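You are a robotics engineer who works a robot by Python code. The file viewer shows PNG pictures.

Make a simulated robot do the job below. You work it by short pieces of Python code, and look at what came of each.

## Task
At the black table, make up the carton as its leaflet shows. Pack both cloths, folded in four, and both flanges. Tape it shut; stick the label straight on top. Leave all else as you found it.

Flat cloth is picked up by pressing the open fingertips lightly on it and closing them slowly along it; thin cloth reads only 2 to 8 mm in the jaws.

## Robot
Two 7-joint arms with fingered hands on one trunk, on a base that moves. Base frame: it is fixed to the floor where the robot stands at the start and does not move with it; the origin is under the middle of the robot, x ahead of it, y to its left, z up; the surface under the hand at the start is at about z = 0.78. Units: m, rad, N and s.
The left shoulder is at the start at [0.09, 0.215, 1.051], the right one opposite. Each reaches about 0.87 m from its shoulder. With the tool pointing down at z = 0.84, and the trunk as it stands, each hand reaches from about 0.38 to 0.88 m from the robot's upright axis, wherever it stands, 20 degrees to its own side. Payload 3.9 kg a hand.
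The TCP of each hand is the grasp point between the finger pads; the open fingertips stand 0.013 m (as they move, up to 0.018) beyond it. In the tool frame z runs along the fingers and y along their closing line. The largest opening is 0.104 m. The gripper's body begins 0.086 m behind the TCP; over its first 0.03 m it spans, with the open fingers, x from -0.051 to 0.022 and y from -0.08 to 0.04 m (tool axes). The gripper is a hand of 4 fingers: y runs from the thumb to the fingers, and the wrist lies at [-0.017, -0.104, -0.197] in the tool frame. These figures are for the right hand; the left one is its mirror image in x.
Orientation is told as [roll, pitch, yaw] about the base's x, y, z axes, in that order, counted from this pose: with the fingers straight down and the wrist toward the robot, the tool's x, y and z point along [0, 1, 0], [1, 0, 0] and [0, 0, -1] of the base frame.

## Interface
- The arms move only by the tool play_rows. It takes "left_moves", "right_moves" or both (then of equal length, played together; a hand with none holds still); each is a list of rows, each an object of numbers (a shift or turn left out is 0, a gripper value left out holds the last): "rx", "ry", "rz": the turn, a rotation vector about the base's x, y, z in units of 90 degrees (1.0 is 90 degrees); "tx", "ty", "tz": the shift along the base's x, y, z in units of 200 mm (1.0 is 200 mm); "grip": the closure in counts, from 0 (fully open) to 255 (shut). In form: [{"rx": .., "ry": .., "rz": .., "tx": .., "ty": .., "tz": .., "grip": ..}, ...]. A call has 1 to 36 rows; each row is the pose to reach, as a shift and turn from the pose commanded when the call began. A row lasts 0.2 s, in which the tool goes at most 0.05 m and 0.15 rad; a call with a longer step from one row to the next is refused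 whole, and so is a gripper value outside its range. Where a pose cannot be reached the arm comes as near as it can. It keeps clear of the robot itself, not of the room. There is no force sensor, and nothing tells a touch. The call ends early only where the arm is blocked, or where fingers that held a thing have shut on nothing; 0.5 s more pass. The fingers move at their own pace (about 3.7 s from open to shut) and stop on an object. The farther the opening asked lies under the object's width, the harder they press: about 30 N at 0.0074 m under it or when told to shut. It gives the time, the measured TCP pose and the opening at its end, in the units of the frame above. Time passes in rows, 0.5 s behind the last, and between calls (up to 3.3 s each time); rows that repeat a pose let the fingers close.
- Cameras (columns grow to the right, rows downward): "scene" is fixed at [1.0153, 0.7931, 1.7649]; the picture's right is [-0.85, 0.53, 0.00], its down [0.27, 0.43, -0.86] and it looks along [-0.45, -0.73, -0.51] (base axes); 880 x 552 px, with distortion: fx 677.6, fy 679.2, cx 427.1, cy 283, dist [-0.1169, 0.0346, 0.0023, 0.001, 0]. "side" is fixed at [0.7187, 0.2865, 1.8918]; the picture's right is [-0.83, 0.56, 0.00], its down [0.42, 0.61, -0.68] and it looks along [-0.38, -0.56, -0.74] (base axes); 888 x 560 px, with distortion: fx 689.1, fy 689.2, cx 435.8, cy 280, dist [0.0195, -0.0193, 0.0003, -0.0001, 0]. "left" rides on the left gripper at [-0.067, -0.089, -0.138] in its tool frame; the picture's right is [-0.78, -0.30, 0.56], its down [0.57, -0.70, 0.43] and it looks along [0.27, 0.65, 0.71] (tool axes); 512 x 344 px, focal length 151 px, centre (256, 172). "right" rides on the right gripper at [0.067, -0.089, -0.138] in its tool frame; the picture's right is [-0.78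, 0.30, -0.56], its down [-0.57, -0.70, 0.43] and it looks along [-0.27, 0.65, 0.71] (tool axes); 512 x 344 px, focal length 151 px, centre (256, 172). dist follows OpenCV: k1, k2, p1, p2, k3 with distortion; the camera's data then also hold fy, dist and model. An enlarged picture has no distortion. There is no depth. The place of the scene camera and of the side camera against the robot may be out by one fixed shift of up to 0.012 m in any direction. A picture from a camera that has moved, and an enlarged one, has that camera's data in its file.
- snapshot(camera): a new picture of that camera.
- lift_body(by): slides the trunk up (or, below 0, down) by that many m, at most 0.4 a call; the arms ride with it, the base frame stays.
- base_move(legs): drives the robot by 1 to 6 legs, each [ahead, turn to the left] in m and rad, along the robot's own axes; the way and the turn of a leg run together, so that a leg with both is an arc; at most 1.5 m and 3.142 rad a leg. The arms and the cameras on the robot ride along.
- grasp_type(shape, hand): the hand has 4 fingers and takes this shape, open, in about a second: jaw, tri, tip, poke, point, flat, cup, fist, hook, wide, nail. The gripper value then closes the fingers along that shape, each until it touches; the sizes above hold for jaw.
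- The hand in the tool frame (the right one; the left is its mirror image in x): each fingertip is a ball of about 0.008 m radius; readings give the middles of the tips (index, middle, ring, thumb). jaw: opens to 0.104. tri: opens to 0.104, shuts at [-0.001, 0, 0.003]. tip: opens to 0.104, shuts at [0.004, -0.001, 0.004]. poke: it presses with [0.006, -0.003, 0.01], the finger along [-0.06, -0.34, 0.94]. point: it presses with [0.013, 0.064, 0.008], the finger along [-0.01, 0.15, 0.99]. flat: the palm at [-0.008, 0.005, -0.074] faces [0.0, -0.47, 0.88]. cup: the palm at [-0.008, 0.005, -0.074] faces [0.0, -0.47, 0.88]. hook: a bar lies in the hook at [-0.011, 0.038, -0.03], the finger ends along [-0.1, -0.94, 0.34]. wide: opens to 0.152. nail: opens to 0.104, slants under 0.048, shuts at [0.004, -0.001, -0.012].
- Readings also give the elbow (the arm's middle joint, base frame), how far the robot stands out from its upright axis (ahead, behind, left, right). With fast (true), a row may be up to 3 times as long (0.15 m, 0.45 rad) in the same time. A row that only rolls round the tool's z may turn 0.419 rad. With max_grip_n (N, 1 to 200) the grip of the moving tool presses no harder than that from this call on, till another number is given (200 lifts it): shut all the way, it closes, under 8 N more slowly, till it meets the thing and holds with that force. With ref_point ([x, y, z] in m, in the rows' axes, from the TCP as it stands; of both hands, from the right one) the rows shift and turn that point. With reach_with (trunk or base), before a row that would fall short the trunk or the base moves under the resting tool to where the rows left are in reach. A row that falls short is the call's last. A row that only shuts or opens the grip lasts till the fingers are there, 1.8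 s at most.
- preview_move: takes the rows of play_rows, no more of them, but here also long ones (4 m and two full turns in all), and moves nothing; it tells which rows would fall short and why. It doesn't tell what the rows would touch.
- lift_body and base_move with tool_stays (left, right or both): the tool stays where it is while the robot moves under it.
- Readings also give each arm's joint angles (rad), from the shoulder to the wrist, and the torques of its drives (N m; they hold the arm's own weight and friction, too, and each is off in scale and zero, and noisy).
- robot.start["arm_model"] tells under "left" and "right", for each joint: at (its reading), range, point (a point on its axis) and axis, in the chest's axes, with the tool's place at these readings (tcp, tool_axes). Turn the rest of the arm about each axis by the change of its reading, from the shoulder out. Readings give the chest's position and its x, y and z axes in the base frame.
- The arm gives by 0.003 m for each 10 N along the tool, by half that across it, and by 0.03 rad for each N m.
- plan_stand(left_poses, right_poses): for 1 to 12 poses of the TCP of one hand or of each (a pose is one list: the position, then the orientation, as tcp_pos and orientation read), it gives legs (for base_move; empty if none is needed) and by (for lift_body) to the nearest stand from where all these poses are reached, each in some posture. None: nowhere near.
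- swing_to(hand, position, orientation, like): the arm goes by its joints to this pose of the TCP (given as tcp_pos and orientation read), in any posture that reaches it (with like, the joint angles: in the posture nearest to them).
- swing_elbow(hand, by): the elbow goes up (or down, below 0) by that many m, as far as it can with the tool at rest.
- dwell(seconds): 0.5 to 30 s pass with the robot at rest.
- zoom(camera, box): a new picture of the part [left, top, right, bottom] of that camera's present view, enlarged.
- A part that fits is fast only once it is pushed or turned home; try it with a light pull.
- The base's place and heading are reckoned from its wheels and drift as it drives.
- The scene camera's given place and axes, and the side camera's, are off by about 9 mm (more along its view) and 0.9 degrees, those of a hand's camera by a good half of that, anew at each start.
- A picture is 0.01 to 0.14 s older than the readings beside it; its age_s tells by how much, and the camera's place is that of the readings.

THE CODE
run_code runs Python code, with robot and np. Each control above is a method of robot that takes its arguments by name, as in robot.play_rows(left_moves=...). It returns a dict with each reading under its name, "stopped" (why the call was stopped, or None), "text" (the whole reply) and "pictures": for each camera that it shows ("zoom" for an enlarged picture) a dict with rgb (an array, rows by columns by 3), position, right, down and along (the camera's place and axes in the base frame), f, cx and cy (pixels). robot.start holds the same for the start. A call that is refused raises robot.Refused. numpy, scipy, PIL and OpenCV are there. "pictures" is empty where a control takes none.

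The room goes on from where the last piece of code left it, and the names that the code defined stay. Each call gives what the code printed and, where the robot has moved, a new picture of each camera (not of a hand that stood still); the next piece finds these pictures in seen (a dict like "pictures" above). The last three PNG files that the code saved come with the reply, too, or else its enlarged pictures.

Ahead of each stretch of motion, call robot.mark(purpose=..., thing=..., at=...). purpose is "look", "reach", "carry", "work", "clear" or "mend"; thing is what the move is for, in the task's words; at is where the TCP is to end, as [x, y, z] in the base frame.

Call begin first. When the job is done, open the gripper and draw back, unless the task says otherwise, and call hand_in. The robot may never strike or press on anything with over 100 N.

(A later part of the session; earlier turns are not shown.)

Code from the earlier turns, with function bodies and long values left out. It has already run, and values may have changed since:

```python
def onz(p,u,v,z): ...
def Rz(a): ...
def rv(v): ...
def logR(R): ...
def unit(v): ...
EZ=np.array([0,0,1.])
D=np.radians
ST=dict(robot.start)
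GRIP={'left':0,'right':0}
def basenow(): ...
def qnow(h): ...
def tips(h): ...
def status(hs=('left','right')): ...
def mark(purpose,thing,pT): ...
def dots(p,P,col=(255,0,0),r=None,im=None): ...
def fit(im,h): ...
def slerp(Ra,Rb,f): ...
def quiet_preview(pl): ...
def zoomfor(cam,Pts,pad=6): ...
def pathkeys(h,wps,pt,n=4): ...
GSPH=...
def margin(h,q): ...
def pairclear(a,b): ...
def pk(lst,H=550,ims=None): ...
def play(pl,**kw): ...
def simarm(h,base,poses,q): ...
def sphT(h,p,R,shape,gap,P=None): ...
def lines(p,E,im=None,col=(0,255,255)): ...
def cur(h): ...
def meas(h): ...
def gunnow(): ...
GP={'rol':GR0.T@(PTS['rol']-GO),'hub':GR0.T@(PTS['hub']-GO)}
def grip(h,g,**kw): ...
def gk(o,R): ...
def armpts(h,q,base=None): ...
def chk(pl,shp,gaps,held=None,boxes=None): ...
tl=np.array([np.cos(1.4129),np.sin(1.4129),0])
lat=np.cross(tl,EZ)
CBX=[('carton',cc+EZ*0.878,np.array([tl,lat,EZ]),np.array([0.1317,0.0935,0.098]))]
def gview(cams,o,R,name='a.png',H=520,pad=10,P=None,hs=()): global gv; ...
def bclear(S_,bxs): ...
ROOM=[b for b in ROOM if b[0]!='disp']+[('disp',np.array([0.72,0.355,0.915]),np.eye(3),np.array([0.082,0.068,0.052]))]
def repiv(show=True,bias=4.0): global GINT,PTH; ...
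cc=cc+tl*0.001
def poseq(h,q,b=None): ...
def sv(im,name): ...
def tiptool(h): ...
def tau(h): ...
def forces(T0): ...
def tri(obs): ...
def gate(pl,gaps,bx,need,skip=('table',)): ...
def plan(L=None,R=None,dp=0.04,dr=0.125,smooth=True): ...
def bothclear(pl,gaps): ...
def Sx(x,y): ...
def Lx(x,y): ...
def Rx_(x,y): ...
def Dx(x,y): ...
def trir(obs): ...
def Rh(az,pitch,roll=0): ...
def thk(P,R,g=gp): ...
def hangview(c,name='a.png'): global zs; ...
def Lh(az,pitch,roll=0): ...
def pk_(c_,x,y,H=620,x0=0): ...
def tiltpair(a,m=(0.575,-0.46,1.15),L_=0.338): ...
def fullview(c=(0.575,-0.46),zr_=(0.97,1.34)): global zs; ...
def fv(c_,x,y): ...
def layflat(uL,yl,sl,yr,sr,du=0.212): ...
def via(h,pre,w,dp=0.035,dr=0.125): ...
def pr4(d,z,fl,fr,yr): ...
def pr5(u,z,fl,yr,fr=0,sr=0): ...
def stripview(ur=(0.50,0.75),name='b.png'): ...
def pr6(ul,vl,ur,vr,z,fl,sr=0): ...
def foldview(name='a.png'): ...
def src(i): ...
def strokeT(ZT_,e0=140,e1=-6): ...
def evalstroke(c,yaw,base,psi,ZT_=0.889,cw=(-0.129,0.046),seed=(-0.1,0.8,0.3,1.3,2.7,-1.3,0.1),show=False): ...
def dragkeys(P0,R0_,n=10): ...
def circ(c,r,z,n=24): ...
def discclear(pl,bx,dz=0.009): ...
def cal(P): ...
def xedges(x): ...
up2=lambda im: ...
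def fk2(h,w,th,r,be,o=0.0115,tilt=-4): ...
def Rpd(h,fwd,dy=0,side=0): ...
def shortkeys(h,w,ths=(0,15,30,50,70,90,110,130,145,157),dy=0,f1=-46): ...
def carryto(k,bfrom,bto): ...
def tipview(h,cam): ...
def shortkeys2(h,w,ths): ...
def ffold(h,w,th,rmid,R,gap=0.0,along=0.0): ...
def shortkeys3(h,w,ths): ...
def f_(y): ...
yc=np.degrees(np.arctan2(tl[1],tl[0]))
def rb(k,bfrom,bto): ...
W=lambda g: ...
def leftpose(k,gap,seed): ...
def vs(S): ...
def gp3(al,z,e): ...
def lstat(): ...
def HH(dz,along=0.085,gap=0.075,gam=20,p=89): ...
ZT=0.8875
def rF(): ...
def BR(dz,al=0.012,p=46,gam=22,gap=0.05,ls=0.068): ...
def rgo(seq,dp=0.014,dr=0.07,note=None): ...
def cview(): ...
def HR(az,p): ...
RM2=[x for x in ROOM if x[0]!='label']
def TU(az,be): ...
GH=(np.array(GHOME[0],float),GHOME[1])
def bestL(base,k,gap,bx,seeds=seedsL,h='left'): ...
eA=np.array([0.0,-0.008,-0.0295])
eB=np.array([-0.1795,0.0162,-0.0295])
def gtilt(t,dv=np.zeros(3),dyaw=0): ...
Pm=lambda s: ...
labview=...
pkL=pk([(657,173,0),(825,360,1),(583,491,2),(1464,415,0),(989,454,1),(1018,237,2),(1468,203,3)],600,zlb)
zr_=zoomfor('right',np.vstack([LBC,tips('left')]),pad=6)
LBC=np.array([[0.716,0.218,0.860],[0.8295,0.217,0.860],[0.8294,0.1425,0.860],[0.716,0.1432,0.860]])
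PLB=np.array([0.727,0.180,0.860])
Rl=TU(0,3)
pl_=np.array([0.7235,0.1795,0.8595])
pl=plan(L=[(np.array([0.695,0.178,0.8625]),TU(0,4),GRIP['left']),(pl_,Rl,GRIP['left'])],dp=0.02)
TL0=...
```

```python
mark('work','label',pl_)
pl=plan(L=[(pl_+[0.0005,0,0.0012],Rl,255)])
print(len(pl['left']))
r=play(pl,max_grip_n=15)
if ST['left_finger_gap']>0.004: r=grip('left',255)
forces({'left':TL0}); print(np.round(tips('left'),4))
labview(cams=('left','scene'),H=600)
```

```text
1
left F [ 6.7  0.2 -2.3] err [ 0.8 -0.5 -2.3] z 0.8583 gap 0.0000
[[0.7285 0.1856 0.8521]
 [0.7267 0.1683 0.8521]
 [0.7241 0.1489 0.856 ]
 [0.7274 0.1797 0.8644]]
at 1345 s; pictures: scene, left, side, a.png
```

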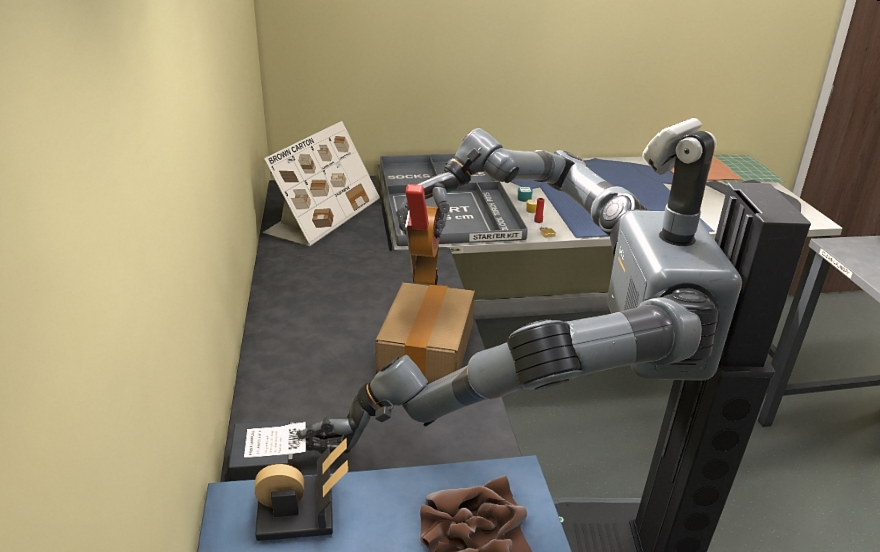

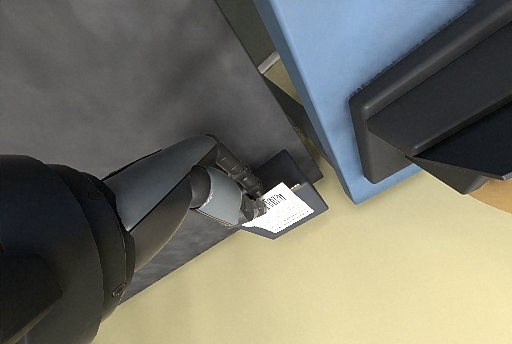

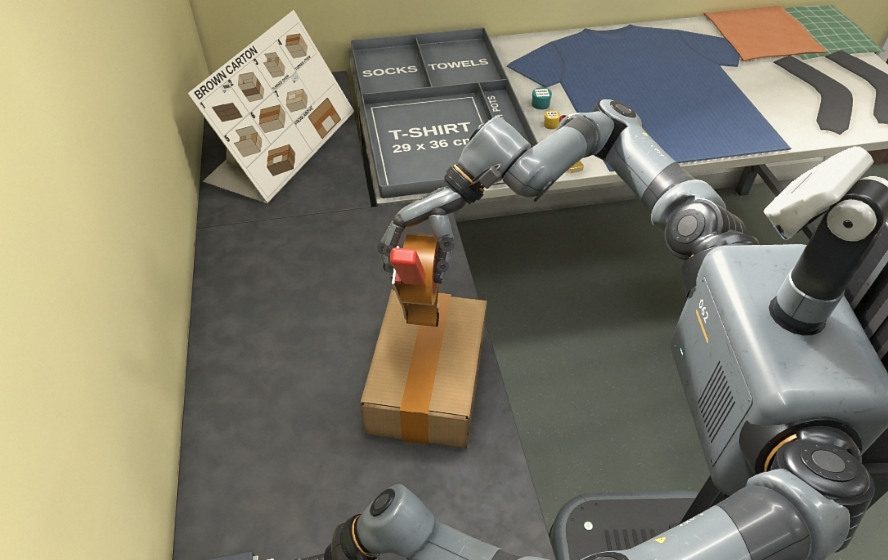

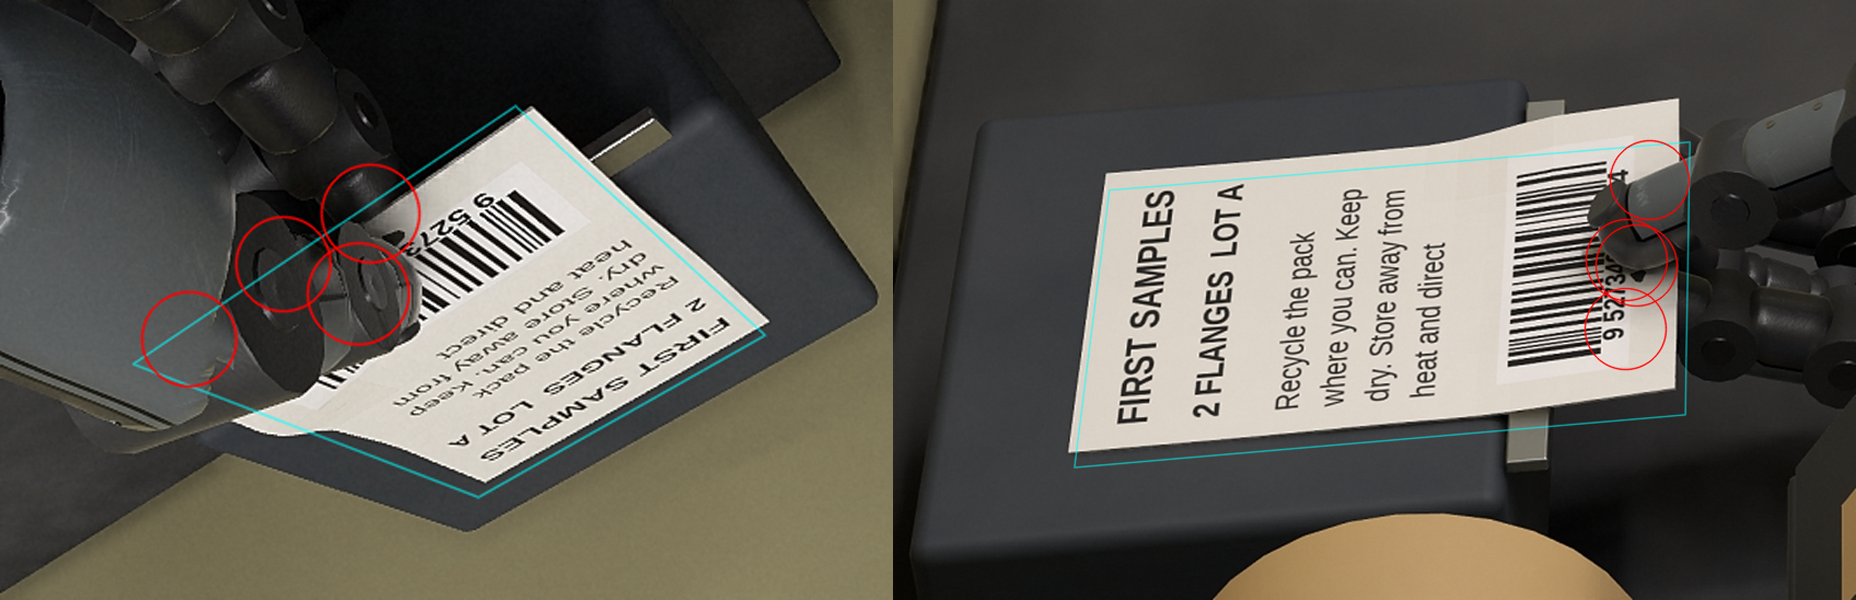

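```python
p0=cur('left')[0].copy()
pe=p0+[-0.012,0,0.024]
mark('work','label',pe)
pl=plan(L=[(p0+[-0.003,0,0.012],Rl,255),(pe,TU(0,4),255)],dp=0.008)
TL0=tau('left'); r=play(pl); print(r['stopped'])
forces({'left':TL0}); print(np.round(tips('left'),4))
labview(cams=('left','scene'),H=600)
```

```text
Traceback (most recent call last):
  File "code639", line 5, in <module>
    TL0=tau('left'); r=play(pl); print(r['stopped'])
                                       ~^^^^^^^^^^^
TypeError: 'bool' object is not subscriptable
at 1347 s; pictures: scene, left, side
```

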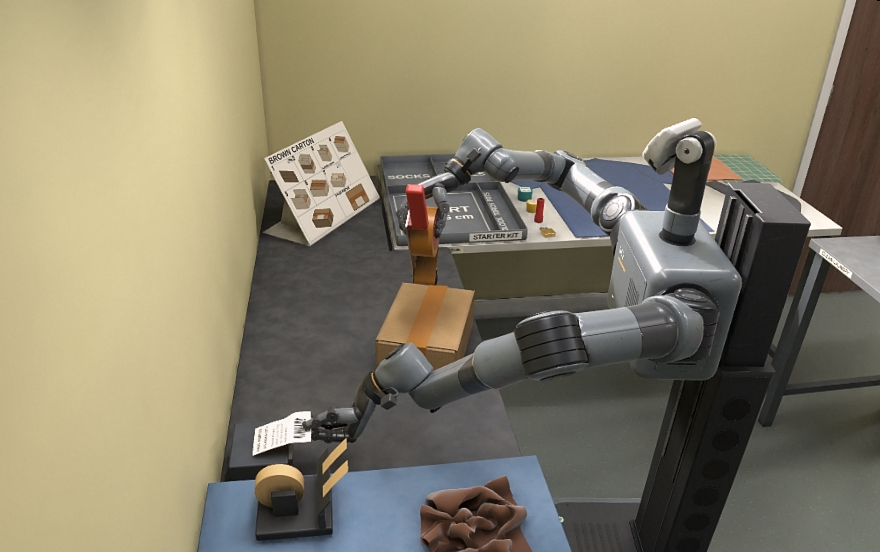

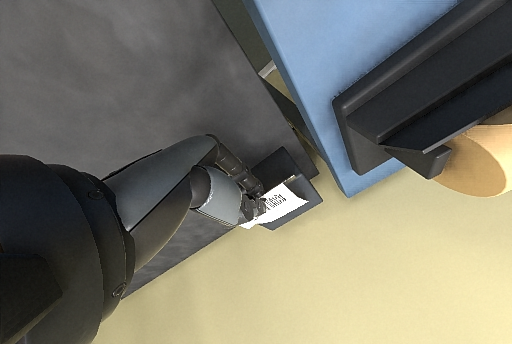

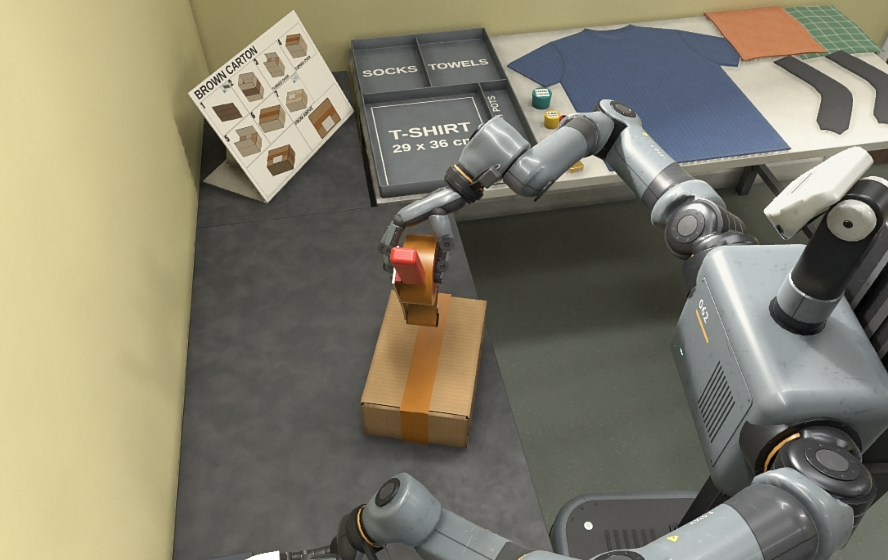

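```python
forces({'left':TL0}); print(np.round(tips('left'),4))
labview(cams=('left','scene'),H=600)
```

```text
left F [-1.5 -0.6  0.3] err [ 0.9 -0.6 -1.9] z 0.8826 gap 0.0000
[[0.7168 0.1857 0.8791]
 [0.7147 0.1684 0.8762]
 [0.7127 0.1495 0.8819]
 [0.7156 0.1797 0.8886]]
at 1347 s; pictures: a.png
```

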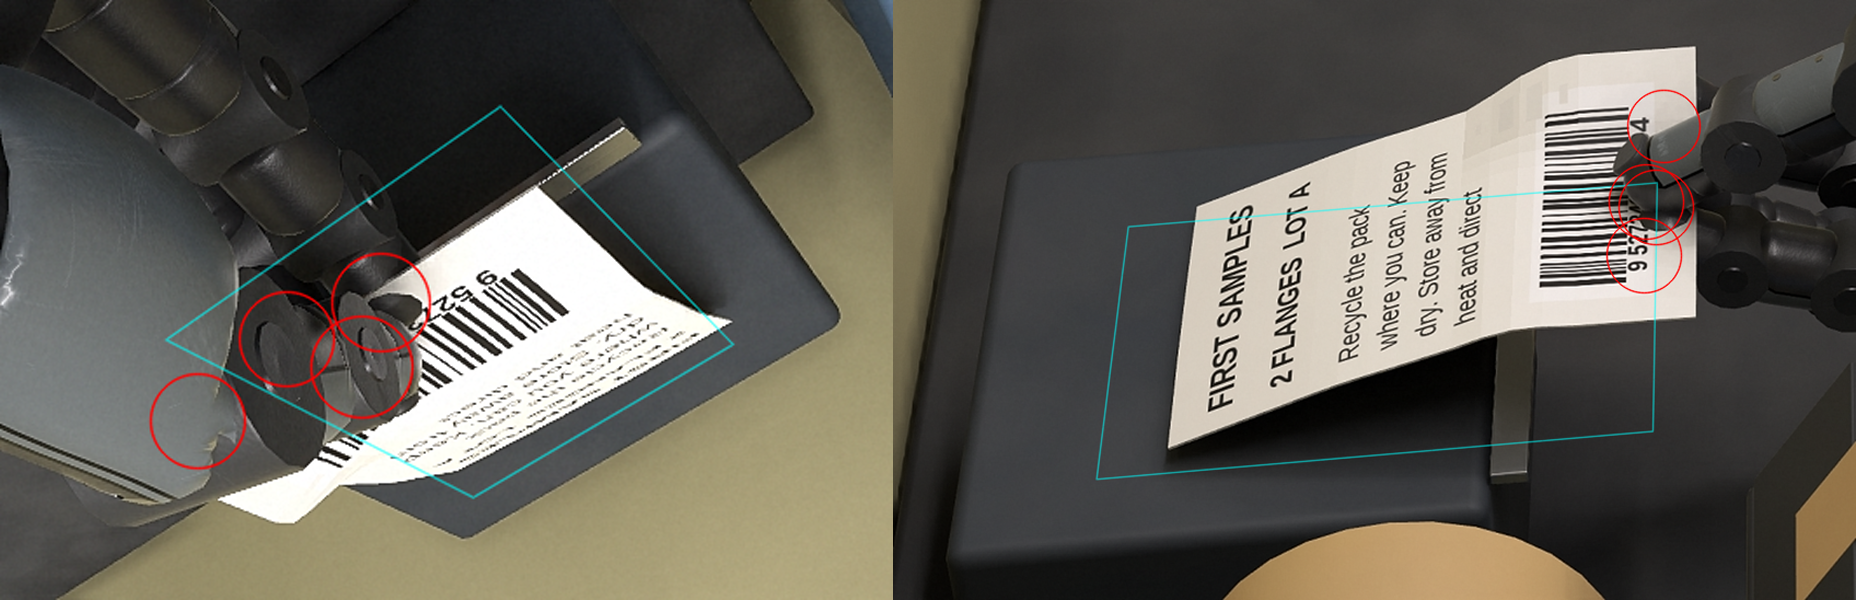

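```python
print(eA,eB); print(GP); print(np.round(GSPH,3)[:60].tolist())
repiv(); print(np.round(gunnow()[0],3),np.round(gunnow()[1],2))
o_,R_=gunnow(); print('tips in gun frame',np.round((tips('right')-o_)@R_,4))
```

```text
[ 0.     -0.008  -0.0295] [-0.1795  0.0162 -0.0295]
{'rol': array([0.0001, 0.0003, 0.0277]), 'hub': array([-0.1056,  0.0577,  0.0296]), 'pT': array([-0.179 ,  0.07  , -0.0295]), 'pL': array([-0.1795,  0.0162, -0.0264]), 'rolF': array([ 0.    ,  0.    , -0.0245]), 'blade': array([-0.0119,  0.0266,  0.026 ]), 'tail': array([-0.29  ,  0.0275,  0.    ])}
[[-0.17, 0.026, 0.0, 0.017], [-0.194, 0.026, 0.0, 0.017], [-0.218, 0.026, 0.0, 0.017], [-0.242, 0.026, 0.0, 0.017], [-0.266, 0.026, 0.0, 0.017], [-0.29, 0.026, 0.0, 0.017], [-0.106, 0.058, 0.0, 0.055], [0.0, 0.0, 0.015, 0.015], [0.0, 0.0, -0.015, 0.015], [-0.04, 0.02, 0.0, 0.03], [-0.17, 0.06, -0.025, 0.012]]
pivot 10.2 iou 0.51 elev 62.2
[ 0.444 -0.164  0.989] [[-0.16 -0.3  -0.94]
 [-0.44 -0.83  0.34]
 [-0.88  0.47  0.  ]]
tips in gun frame [[-0.1364  0.0337 -0.034 ]
 [-0.1167  0.0433 -0.0357]
 [-0.0995  0.0549 -0.0358]
 [-0.1249  0.0414  0.0294]]
at 1347 s; pictures: none, as the robot has not moved
```

```python
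gview(('scene','side','right'),*gunnow(),name='a.png',H=450,hs=('right',))
gview(('scene','side'),*GH,name='b.png',H=450)
```

```text
at 1347 s; pictures: a.png, b.png
```

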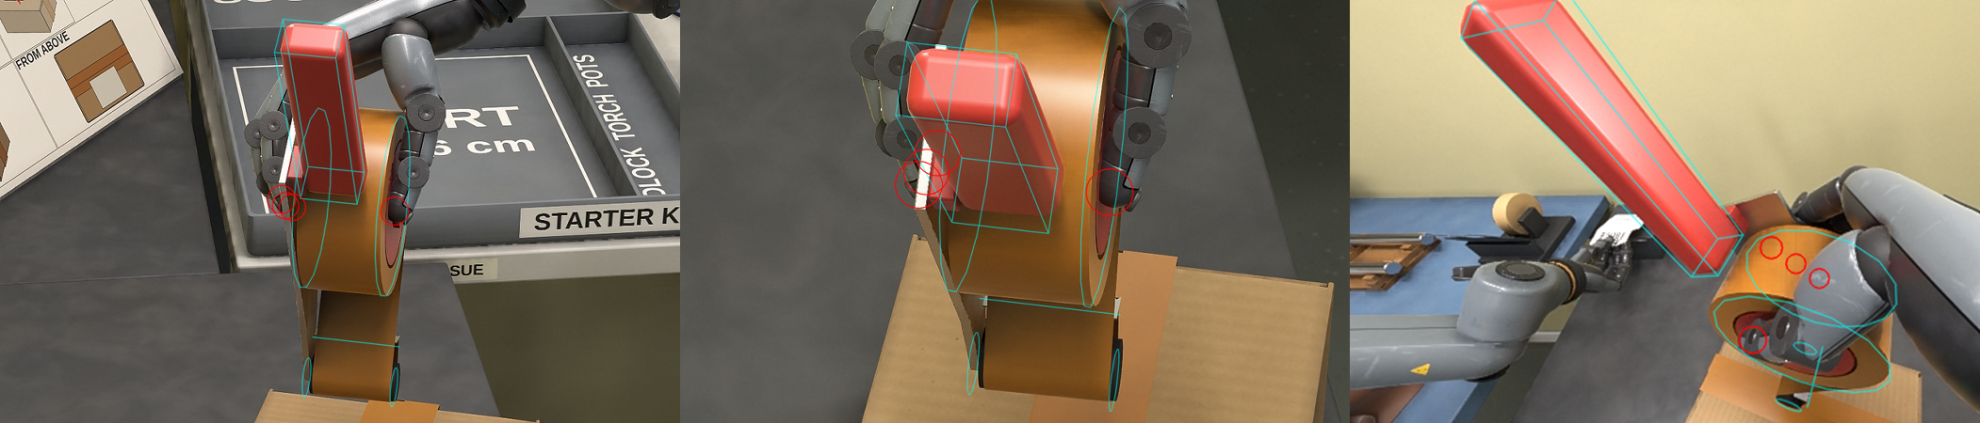

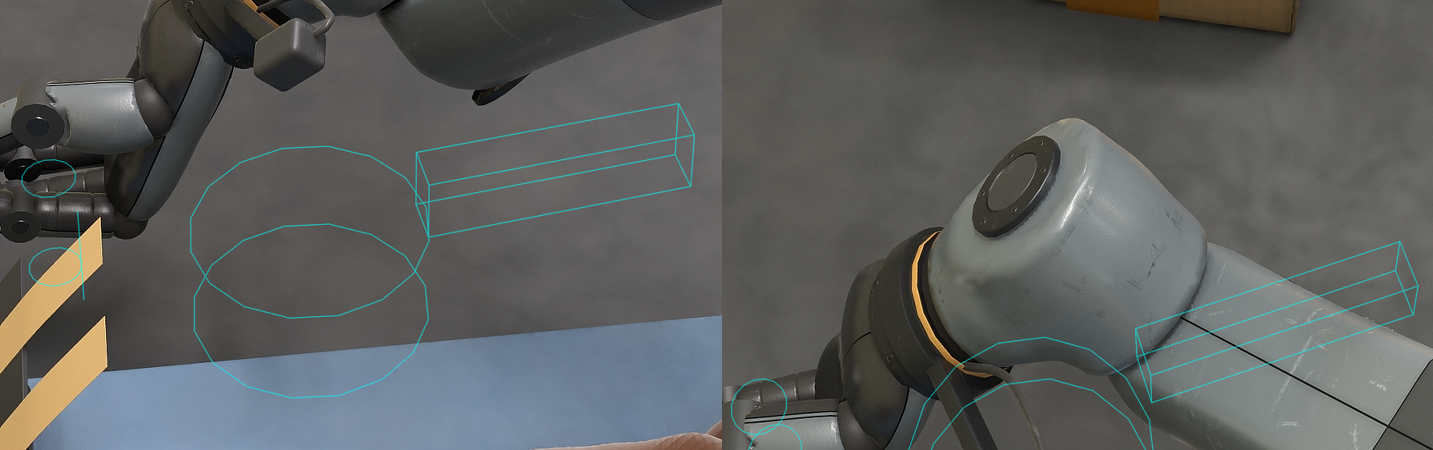

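```python
def geul(c,yaw,el,t):
    # gun with hub at c; nose azimuth yaw, nose down by el, tilt t (90 = standing, 0 = on its plate)
    R=Rz(D(yaw))@rv(np.array([0,1.,0])*D(el))@rv(np.array([1.,0,0])*D(t)); return c-R@np.array([-0.1056,0.058,0]),R
o_,R_=gunnow(); hub0=o_+R_@[-0.1056,0.058,0]; print('hub now',hub0, 'check',np.round(np.degrees(logR(geul(hub0,yc-180,62.2,90)[1]@R_.T)),1))
DV=np.array([0.0,-0.012,0]); g45=gtilt(46,DV)
from scipy.spatial.transform import Rotation as Ro
print('g45',np.round(g45[0],4),Ro.from_matrix(g45[1]).as_euler('ZYX',degrees=True),'hub',g45[0]+g45[1]@[-0.1056,0.058,0],'tcp',gk(*g45)[0])
hubE=g45[0]+g45[1]@[-0.1056,0.058,0]; yE,eE,tE=Ro.from_matrix(g45[1]).as_euler('ZYX',degrees=True)
WR=[gk(*geul(np.array([0.47,-0.12,1.09]),-85,45,88)),gk(*geul(np.array([0.50,-0.04,1.04]),-50,25,80)),gk(*geul(np.array([0.53,0.05,0.97]),-15,8,65)),gk(*geul(hubE+[0,-0.01,0.06],yE-2,eE,tE+4)),gk(g45[0]+[0,0,0.012],g45[1])]
plR=plan(R=pathkeys('right',[w+(GRIP['right'],) for w in WR],np.zeros(3)),dp=0.035,dr=0.11)
rs=simarm('right',basenow(),[k[:2] for k in plR['right']],qnow('right'))
for k,r in list(zip(plR['right'],rs))[::3]+[(plR['right'][-1],rs[-1])]: print(np.round(k[0],3),np.round(r[0],2),'%.4f m %.2f'%(r[1],margin('right',r[0])),'elbow',np.round(r[3][3],2),'wrist',np.round(r[3][5],2))
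print(quiet_preview(plR)[:300])
SR=[sphT('right',*k[:2],'jaw',0.041,r[3]) for k,r in zip(plR['right'],rs)]
res=[]
for u in (0.50,0.56,0.62):
  for v in (0.36,0.42,0.48):
    for z in (1.04,1.10):
      for az in (-20,-45,-70):
        ks=[(cur('left')[0]+(np.array([u,v,z])-cur('left')[0])*f,slerp(cur('left')[1],TU(az,15),f)) for f in np.linspace(0.1,1,10)]
        r=simarm('left',basenow(),ks,qnow('left')); S=sphT('left',*ks[-1],'jaw',0.0,r[-1][3])
        res.append((round(min(pairclear(S,s)[0] for s in SR[-8:])*1000),u,v,z,az,round(max(x[1] for x in r),4),round(min(margin('left',x[0]) for x in r),2),bclear(S,RM2)[:2]))
for r in sorted(res,reverse=True)[:40:2]: print(r)
```

```text
hub now [ 0.4439 -0.1661  1.1093] check [-0.1 -0.1 -0.1]
g45 [0.6628 0.0959 0.8062] [ 5.4372 -5.5153 45.7421] hub [0.5504 0.1258 0.8374] tcp [0.5305 0.1161 0.8218]
[ 0.457 -0.14   1.121] [ 0.75  1.44 -0.29  2.28  1.43 -1.12  1.36] 0.0000 m 0.24 elbow [ 0.06 -0.42  1.13] wrist [ 0.32 -0.24  1.27]
[ 0.467 -0.111  1.106] [ 0.98  1.29 -0.48  2.15  1.5  -1.25  1.05] 0.0000 m 0.36 elbow [ 0.11 -0.4   1.13] wrist [ 0.37 -0.21  1.28]
[ 0.474 -0.079  1.085] [ 1.13  1.15 -0.63  2.05  1.53 -1.34  0.76] 0.0000 m 0.47 elbow [ 0.16 -0.38  1.13] wrist [ 0.4  -0.17  1.27]
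[ 0.479 -0.047  1.06 ] [ 1.25  1.02 -0.77  1.96  1.54 -1.38  0.49] 0.0000 m 0.55 elbow [ 0.19 -0.35  1.13] wrist [ 0.43 -0.13  1.26]
[ 0.485 -0.015  1.031] [ 1.35  0.89 -0.91  1.87  1.54 -1.41  0.23] 0.0000 m 0.60 elbow [ 0.22 -0.32  1.14] wrist [ 0.45 -0.07  1.24]
[0.494 0.017 1.   ] [ 1.43  0.77 -1.05  1.79  1.5  -1.4  -0.01] 0.0000 m 0.60 elbow [ 0.25 -0.29  1.15] wrist [ 0.46 -0.02  1.22]
[0.504 0.047 0.966] [ 1.5   0.63 -1.19  1.71  1.45 -1.39 -0.25] 0.0000 m 0.62 elbow [ 0.27 -0.25  1.15] wrist [0.47 0.04 1.19]
[0.521 0.087 0.916] [ 1.56  0.45 -1.38  1.61  1.29 -1.32 -0.39] 0.0000 m 0.68 elbow [ 0.28 -0.19  1.15] wrist [0.46 0.11 1.13]
[0.53  0.114 0.851] [ 1.55  0.28 -1.56  1.5   1.12 -1.26 -0.46] 0.0000 m 0.68 elbow [ 0.29 -0.15  1.12] wrist [0.44 0.16 1.05]
[0.53  0.116 0.834] [ 1.54  0.24 -1.6   1.46  1.1  -1.25 -0.47] 0.0000 m 0.64 elbow [ 0.29 -0.14  1.12] wrist [0.44 0.17 1.03]
right hand would fall short: row 20, 21, 22, 23, 24, 25, 26 (row 20: the arm would meet the other arm; short by 0.016 m and 0.105 rad; the last pose is in reach with the trunk moved by 0.15 m; with reach_with the robot looks for a place from which the rows are in reach)
right fingertips at the last 
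(287, 0.62, 0.48, 1.1, -70, np.float64(0.0948), np.float64(0.05), (129, 'disp'))
(271, 0.56, 0.48, 1.1, -70, np.float64(0.1044), np.float64(0.05), (146, 'disp'))
(260, 0.5, 0.48, 1.1, -70, np.float64(0.0437), np.float64(0.05), (160, 'brown'))
(254, 0.5, 0.48, 1.04, -70, np.float64(0.017), np.float64(0.05), (100, 'brown'))
(249, 0.5, 0.48, 1.1, -45, np.float64(0.0702), np.float64(0.05), (160, 'brown'))
(243, 0.5, 0.48, 1.1, -20, np.float64(0.0083), np.float64(0.05), (160, 'brown'))
(237, 0.5, 0.48, 1.04, -20, np.float64(0.0085), np.float64(0.05), (100, 'brown'))
(221, 0.56, 0.48, 1.1, -45, np.float64(0.0782), np.float64(0.05), (148, 'disp'))
(217, 0.62, 0.42, 1.1, -20, np.float64(0.0001), np.float64(0.12), (112, 'disp'))
(216, 0.56, 0.42, 1.1, -70, np.float64(0.057), np.float64(0.05), (132, 'disp'))
(207, 0.56, 0.42, 1.1, -45, np.float64(0.0547), np.float64(0.05), (135, 'disp'))
(200, 0.56, 0.48, 1.04, -45, np.float64(0.0652), np.float64(0.05), (100, 'brown'))
(195, 0.62, 0.42, 1.04, -20, np.float64(0.0001), np.float64(0.16), (57, 'disp'))
(194, 0.56, 0.42, 1.04, -20, np.float64(0.0001), np.float64(0.19), (90, 'disp'))
(191, 0.5, 0.42, 1.1, -45, np.float64(0.0505), np.float64(0.05), (160, 'brown'))
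(186, 0.5, 0.42, 1.1, -20, np.float64(0.0001), np.float64(0.08), (160, 'brown'))
(179, 0.56, 0.42, 1.04, -45, np.float64(0.0453), np.float64(0.05), (88, 'disp'))
(169, 0.62, 0.42, 1.04, -45, np.float64(0.045), np.float64(0.05), (56, 'disp'))
(161, 0.62, 0.36, 1.04, -45, np.float64(0.0177), np.float64(0.05), (54, 'disp'))
(153, 0.56, 0.36, 1.04, -70, np.float64(0.0658), np.float64(0.05), (87, 'disp'))
at 1347 s; pictures: scene, side
```

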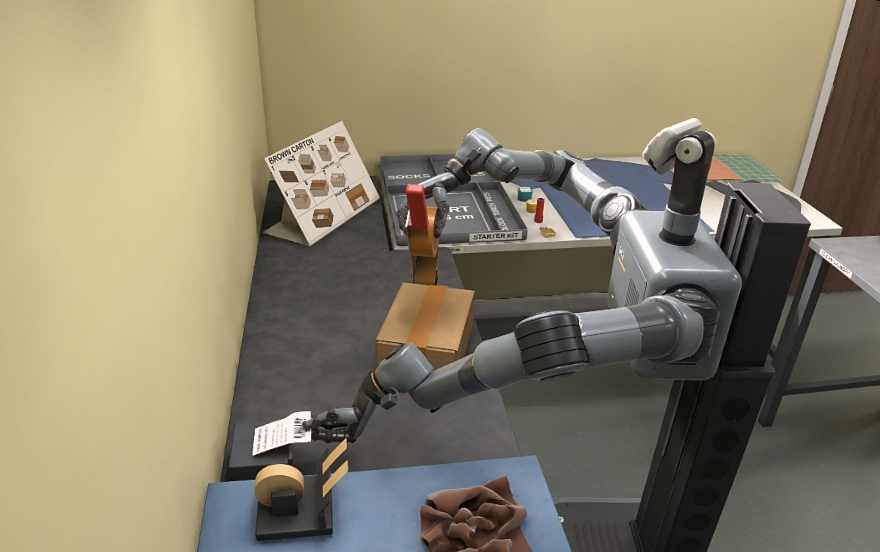

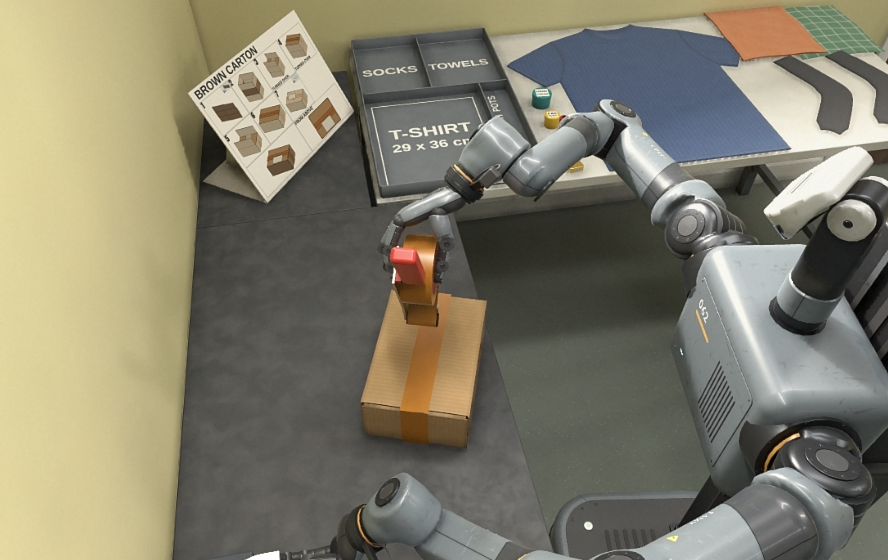

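```python
gR=GRIP['right']
def labsph(p,R):
    # generous hull of the drooping label
    b0=p+R[:,2]*0.03; d=R[:,2]*[1,1,0]; d=unit(d); s=np.cross(EZ,d); P=[]
    for a,dz in ((0,0),(0.04,-0.03),(0.075,-0.05),(0.03,-0.075)):
        for w in (-0.03,0,0.03): P.append(b0+d*a+s*w+EZ*dz)
    return np.array(P),np.full(len(P),0.012),['label']*len(P)
WL=[(np.array([0.685,0.18,0.955]),TU(-2,7),255),(np.array([0.635,0.235,1.05]),TU(-6,12),255),(np.array([0.60,0.335,1.085]),TU(-12,16),255),(np.array([0.59,0.385,1.085]),TU(-15,18),255),(np.array([0.59,0.39,1.085]),TU(-15,18),255)]
WR=[gk(*geul(np.array([0.455,-0.15,1.10]),-92,50,89)),gk(*geul(np.array([0.48,-0.09,1.06]),-62,32,83)),gk(*geul(np.array([0.52,0.02,0.99]),-24,12,69)),gk(*geul(hubE+[-0.003,-0.015,0.07],yE-4,eE+2,tE+6)),gk(g45[0]+[0,0,0.014],g45[1])]
pl=plan(L=pathkeys('left',WL,np.zeros(3)),R=pathkeys('right',[w+(gR,) for w in WR],np.zeros(3)),dp=0.035,dr=0.11)
chk(pl,{'left':'jaw','right':'jaw'},{'left':0.0,'right':0.041},held='right',boxes=RM2+([CBX] if isinstance(CBX,tuple) else list(CBX)))
print([bclear(labsph(*k[:2]),RM2)[:2] for k in pl['left']])
print(quiet_preview(pl)[:400])
```

```text
left n 26 ik 0.0001 m 0.29 [ 1.6  1.9 -1.4  2.2  1.6 -1.  -2.6] box [(35, 0, 'lab'), (53, 1, 'lab'), (58, 0, 'disp'), (65, 0, 'table')]
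right n 26 ik 0.0000 m 0.24 [ 1.5  0.2 -1.6  1.5  1.1 -1.3 -0.5] box [(22, 25, 'table'), (40, 24, 'table'), (66, 25, 'blue'), (69, 24, 'blue')]
arms [276, 263, 249, 235, 229, 227, 226, 222, 218, 216, 217, 216, 213, 212, 212, 212, 210, 202, 191, 182, 176, 175, 179, 180, 173, 171]
gun-other [247, 233, 210, 175, 152, 133, 120, 117, 110, 111, 120, 132, 147, 167, 188, 211, 233, 230, 225, 222, 221, 224, 227, 232, 249, 259]
gun-box [(14, 25, 'table'), (29, 14, 'carton'), (29, 15, 'carton')]
[(-36, 'lab'), (-30, 'lab'), (-15, 'lab'), (7, 'lab'), (23, 'lab'), (40, 'lab'), (52, 'disp'), (42, 'disp'), (31, 'disp'), (19, 'disp'), (10, 'disp'), (4, 'disp'), (6, 'disp'), (11, 'disp'), (16, 'disp'), (19, 'disp'), (21, 'disp'), (23, 'disp'), (23, 'disp'), (22, 'disp'), (22, 'disp'), (22, 'disp'), (22, 'disp'), (22, 'disp'), (22, 'disp'), (22, 'disp')]
every row is in reach
left fingertips at the last pose, as now bent (base frame): [[0.697, 0.127, 1.077], [0.685, 0.114, 1.075], [0.673, 0.1, 1.082], [0.694, 0.121, 1.088]]
right fingertips at the last pose, as now bent (base frame): [[0.526, -0.096, 0.808], [0.546, -0.095, 0.815], [0.565, -0.092, 0.824], [0.518, -0.135, 0.858]]
at 1347 s; pictures: scene, side
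```

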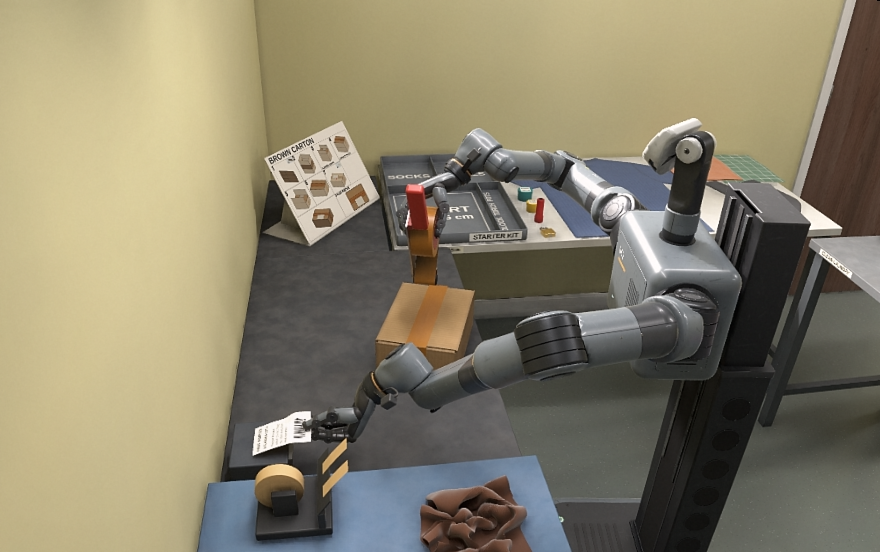

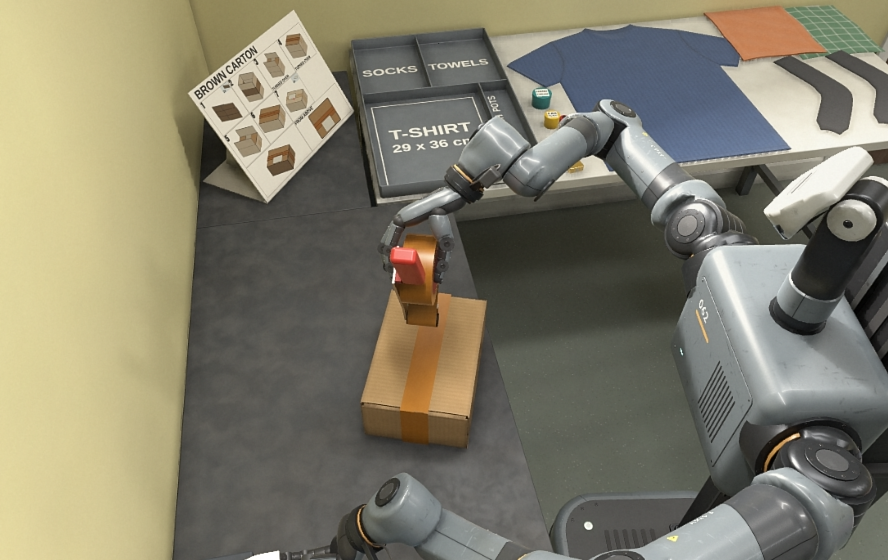

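```python
pF=np.r_[cc[:2],0]+tl*0.045-lat*0.047+EZ*(ZT+0.047)
def leftway(wait,az,be,show=False,mids=None):
    p0,R0_=cur('left')
    w=[(np.array([0.68,0.18,0.965]),TU(az*0.15,7)),(np.array([0.62,0.22,1.06])*0.5+wait*0.5+[0,-0.04,0],TU(az*0.6,be*0.7)),(wait,TU(az,be))]
    w2=mids or [(wait*0.6+pF*0.4+[0.02,0,0.02],TU(az*0.6-110*0.4,be*0.6+27*0.4)),(pF+[0.015,0.05,0.06],TU(-100,27)),(pF,TU(yc-180,27))]
    ks=pathkeys('left',[x+(255,) for x in w+w2],np.zeros(3),n=6)
    r=simarm('left',basenow(),[k[:2] for k in ks],qnow('left'))
    dq=max(np.abs(a[0]-b[0]).max() for a,b in zip(r[:-1],r[1:]))
    S=sphT('left',*ks[17][:2],'jaw',0.0,r[17][3])
    if show:
        for k,x in list(zip(ks,r))[::2]+[(ks[-1],r[-1])]: print(np.round(k[0],3),np.round(x[0],2),'%.4f'%x[1])
    return round(min(pairclear(S,s)[0] for s in SR[-8:])*1000),round(max(x[1] for x in r),4),round(min(margin('left',x[0]) for x in r),2),round(dq,2),min(bclear(labsph(*k[:2]),RM2)[:2] for k in ks[6:24])
for wait,az,be in [((0.57,0.39,1.10),-15,18),((0.57,0.36,1.10),-25,25),((0.55,0.36,1.10),-35,35),((0.55,0.34,1.12),-50,45),((0.56,0.33,1.10),-20,30),((0.52,0.36,1.09),-30,40)]:
    print(wait,az,be,leftway(np.array(wait),az,be))
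leftway(np.array((0.57,0.36,1.10)),-25,25,True)
print(robot.start['arm_model']['left']['joints'][6] if 'joints' in robot.start['arm_model']['left'] else '')
```

```text
(0.57, 0.39, 1.1) -15 18 (167, np.float64(0.0319), np.float64(0.05), np.float64(0.57), (16, 'disp'))
(0.57, 0.36, 1.1) -25 25 (151, np.float64(0.0677), np.float64(0.05), np.float64(1.39), (22, 'disp'))
(0.55, 0.36, 1.1) -35 35 (150, np.float64(0.0401), np.float64(0.05), np.float64(0.92), (21, 'disp'))
(0.55, 0.34, 1.12) -50 45 (143, np.float64(0.0364), np.float64(0.05), np.float64(0.8), (37, 'disp'))
(0.56, 0.33, 1.1) -20 30 (117, np.float64(0.0384), np.float64(0.05), np.float64(0.39), (24, 'disp'))
(0.52, 0.36, 1.09) -30 40 (135, np.float64(0.0402), np.float64(0.05), np.float64(1.16), (17, 'disp'))
[0.71  0.18  0.896] [ 1.66  0.95 -2.11  1.7   0.59 -0.77 -1.2 ] 0.0001
[0.701 0.18  0.921] [ 1.65  1.04 -2.01  1.78  0.64 -0.81 -1.33] 0.0000
[0.688 0.18  0.95 ] [ 1.65  1.12 -1.92  1.87  0.71 -0.86 -1.44] 0.0000
[0.669 0.183 0.984] [ 1.68  1.22 -1.84  1.98  0.84 -0.9  -1.59] 0.0000
[0.637 0.204 1.03 ] [ 1.75  1.4  -1.76  2.12  1.06 -0.95 -1.82] 0.0000
[0.605 0.235 1.07 ] [ 1.81  1.58 -1.68  2.22  1.3  -1.01 -2.06] 0.0000
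[0.589 0.268 1.085] [ 1.81  1.7  -1.61  2.23  1.48 -1.05 -2.29] 0.0000
[0.582 0.316 1.094] [ 1.79  1.82 -1.56  2.2   1.65 -1.08 -2.55] 0.0000
[0.575 0.354 1.099] [ 1.77  1.89 -1.52  2.14  1.77 -1.14 -2.76] 0.0000
[0.564 0.351 1.098] [ 1.75  1.91 -1.49  2.12  1.87 -1.17 -2.94] 0.0000
[0.551 0.29  1.083] [ 0.52  1.44 -0.04  2.12  1.65 -1.52 -2.95] 0.0001
[0.534 0.206 1.063] [ 0.67  1.26 -0.22  2.19  1.57 -1.57 -2.95] 0.0023
[0.509 0.126 1.045] [ 0.9   1.31 -0.53  2.23  1.65 -1.39 -2.95] 0.0070
[0.466 0.031 1.025] [ 1.19  1.22 -0.87  2.25  1.66 -1.26 -2.95] 0.0130
[ 0.428 -0.05   1.005] [ 1.37  1.07 -1.08  2.21  1.63 -1.14 -2.95] 0.0240
[ 0.415 -0.086  0.985] [ 1.65  0.99 -1.42  2.2   1.6  -0.92 -2.95] 0.0113
[ 0.408 -0.108  0.965] [ 1.89  0.91 -1.72  2.17  1.6  -0.68 -2.95] 0.0108
[ 0.404 -0.121  0.945] [ 2.09  0.8  -1.98  2.15  1.59 -0.43 -2.95] 0.0114
[ 0.404 -0.123  0.934] [ 2.33  0.74 -2.25  2.14  1.62 -0.21 -2.95] 0.0677
at 1347 s; pictures: none, as the robot has not moved
```

```python
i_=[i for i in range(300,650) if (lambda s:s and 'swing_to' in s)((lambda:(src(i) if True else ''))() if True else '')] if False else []
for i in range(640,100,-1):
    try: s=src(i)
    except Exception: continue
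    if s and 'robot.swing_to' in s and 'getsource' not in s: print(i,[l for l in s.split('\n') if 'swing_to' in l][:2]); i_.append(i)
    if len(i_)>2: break
qF=np.array([1.6,0.7,-1.5,1.5,-1.1,1.0,-0.8])
qF=simarm('left',basenow(),[(pF,TU(yc-180,27))]*4,qF)[-1][0]; print('qF',np.round(qF,2))
for wait,az,be in [((0.55,0.33,1.08),-60,20),((0.55,0.30,1.10),-70,20),((0.53,0.36,1.08),-60,25),((0.57,0.36,1.10),-45,15),((0.58,0.38,1.10),-35,10)]:
    wait=np.array(wait); ks=[(pF+(wait-pF)*f+EZ*0.05*np.sin(np.pi*f),slerp(TU(yc-180,27),TU(az,be),f)) for f in np.linspace(0,1,20)]
    r=simarm('left',basenow(),ks,qF); S=sphT('left',*ks[-1],'jaw',0.0,r[-1][3])
    print(wait,az,be,round(min(pairclear(S,s)[0] for s in SR[-8:])*1000),round(max(x[1] for x in r),4),round(min(margin('left',x[0]) for x in r),2),np.round(r[-1][0],2),bclear(labsph(*ks[-1]),RM2)[:2],round(min(pairclear(labsph(*ks[-1]),s)[0] for s in SR[-8:])*1000))
```

```text
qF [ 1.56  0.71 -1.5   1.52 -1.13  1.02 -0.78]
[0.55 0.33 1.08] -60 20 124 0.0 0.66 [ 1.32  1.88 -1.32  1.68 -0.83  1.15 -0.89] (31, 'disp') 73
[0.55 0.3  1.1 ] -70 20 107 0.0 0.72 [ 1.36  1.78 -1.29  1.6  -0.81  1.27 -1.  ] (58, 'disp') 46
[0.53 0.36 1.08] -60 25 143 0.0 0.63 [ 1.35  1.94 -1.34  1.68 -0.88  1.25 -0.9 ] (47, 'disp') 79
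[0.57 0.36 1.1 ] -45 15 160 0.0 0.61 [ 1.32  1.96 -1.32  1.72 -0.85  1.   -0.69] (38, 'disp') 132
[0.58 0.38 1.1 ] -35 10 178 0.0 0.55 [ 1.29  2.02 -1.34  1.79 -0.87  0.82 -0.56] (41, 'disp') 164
at 1347 s; pictures: none, as the robot has not moved
```

```python
kW=(np.array([0.565,0.37,1.11]),TU(-42,14))
qW=simarm('left',basenow(),[kW]*5,np.array([1.32,1.96,-1.32,1.72,-0.85,1.0,-0.69]))[-1][0]
pl=plan(L=[(np.array([0.70,0.18,0.925]),TU(0,3),255),(np.array([0.675,0.18,0.975]),TU(0,0),255)],dp=0.025)
q1=simarm('left',basenow(),[k[:2] for k in pl['left']],qnow('left'))[-1][0]
SRn=sphT('right',*cur('right'),'jaw',0.041,armpts('right',qnow('right')))
okk=True
for f in np.linspace(0,1,9):
    q=q1+(qW-q1)*f; p,R=poseq('left',q); S=sphT('left',p,R,'jaw',0,armpts('left',q))
    print(np.round(p,3),'z',np.round(R[:,2],2),'y',np.round(R[:,1],2),bclear(S,RM2)[:2],bclear(labsph(p,R),RM2)[:2],round(pairclear(S,SRn)[0]*1000))
print(len(pl['left']),quiet_preview(pl)[:60])
```

```text
[0.675 0.18  0.975] z [1. 0. 0.] y [ 0. -0. -1.] (87, 'disp') (33, 'lab') 254
[0.696 0.173 1.025] z [ 0.99 -0.11  0.12] y [ 0.1  -0.19 -0.98] (92, 'disp') (69, 'wall') 287
[0.703 0.175 1.076] z [ 0.94 -0.23  0.24] y [ 0.16 -0.32 -0.93] (103, 'disp') (62, 'wall') 314
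[0.696 0.183 1.119] z [ 0.88 -0.35  0.32] y [ 0.18 -0.39 -0.9 ] (119, 'disp') (70, 'wall') 326
[0.678 0.199 1.146] z [ 0.81 -0.47  0.35] y [ 0.16 -0.4  -0.9 ] (133, 'disp') (91, 'wall') 336
[0.654 0.222 1.156] z [ 0.75 -0.59  0.3 ] y [ 0.12 -0.33 -0.94] (136, 'disp') (119, 'wall') 356
[0.627 0.256 1.149] z [ 0.71 -0.68  0.18] y [ 0.05 -0.21 -0.98] (130, 'disp') (111, 'disp') 380
[0.598 0.305 1.131] z [ 0.71 -0.71 -0.01] y [-0.05 -0.03 -1.  ] (131, 'disp') (77, 'disp') 421
[0.565 0.37  1.11 ] z [ 0.72 -0.65 -0.24] y [-0.18  0.16 -0.97] (142, 'disp') (49, 'disp') 481
5 every row is in reach
left fingertips at the last pose, as n
at 1347 s; pictures: scene, side
```

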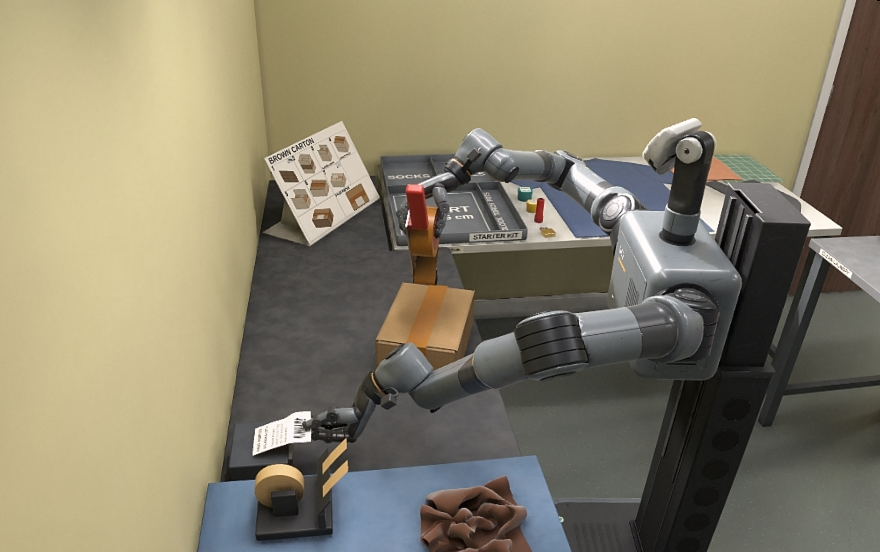

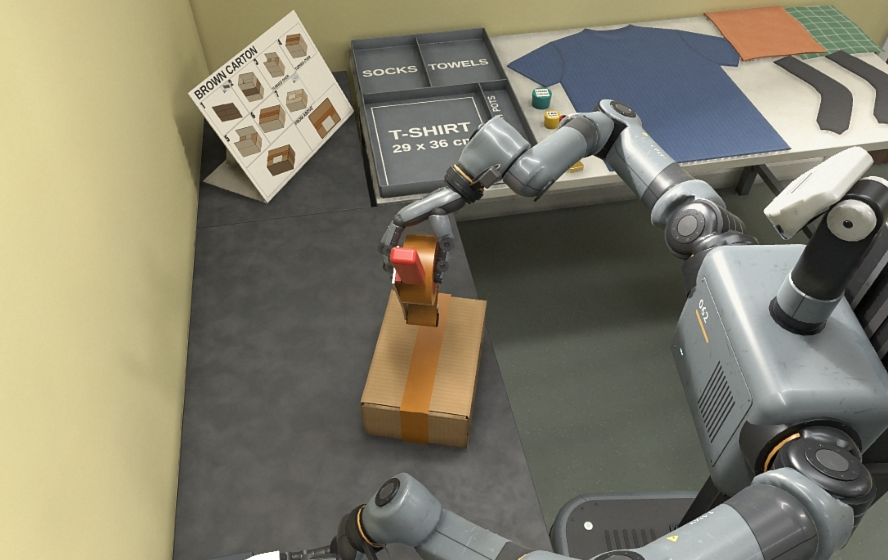

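```python
mark('carry','label',kW[0]); play(pl); status(('left',))
p,R=meas('left'); Cn=np.array([p+[a,b,c] for a,b,c in ((-0.008,0.038,0),(0.10,0.038,-0.03),(0.10,-0.037,-0.03),(-0.008,-0.037,0))])
labview(Cn,cams=('left','scene','side'),H=450,pad=25)
```

```text
t 1348.4 base [-0.056  0.093 -0.158  1.119]
left tcp [0.6764 0.1797 0.9729] err [ 1.4 -0.4 -1.9] mm [-0.2 -0.  -0.1] gap 0.0 q [ 1.86  1.08 -2.17  1.93  0.57 -0.88 -1.14] tau [16.0, 2.57, 6.47, -0.56, -1.15, -0.08, -0.24]
at 1348 s; pictures: scene, left, side, a.png
```

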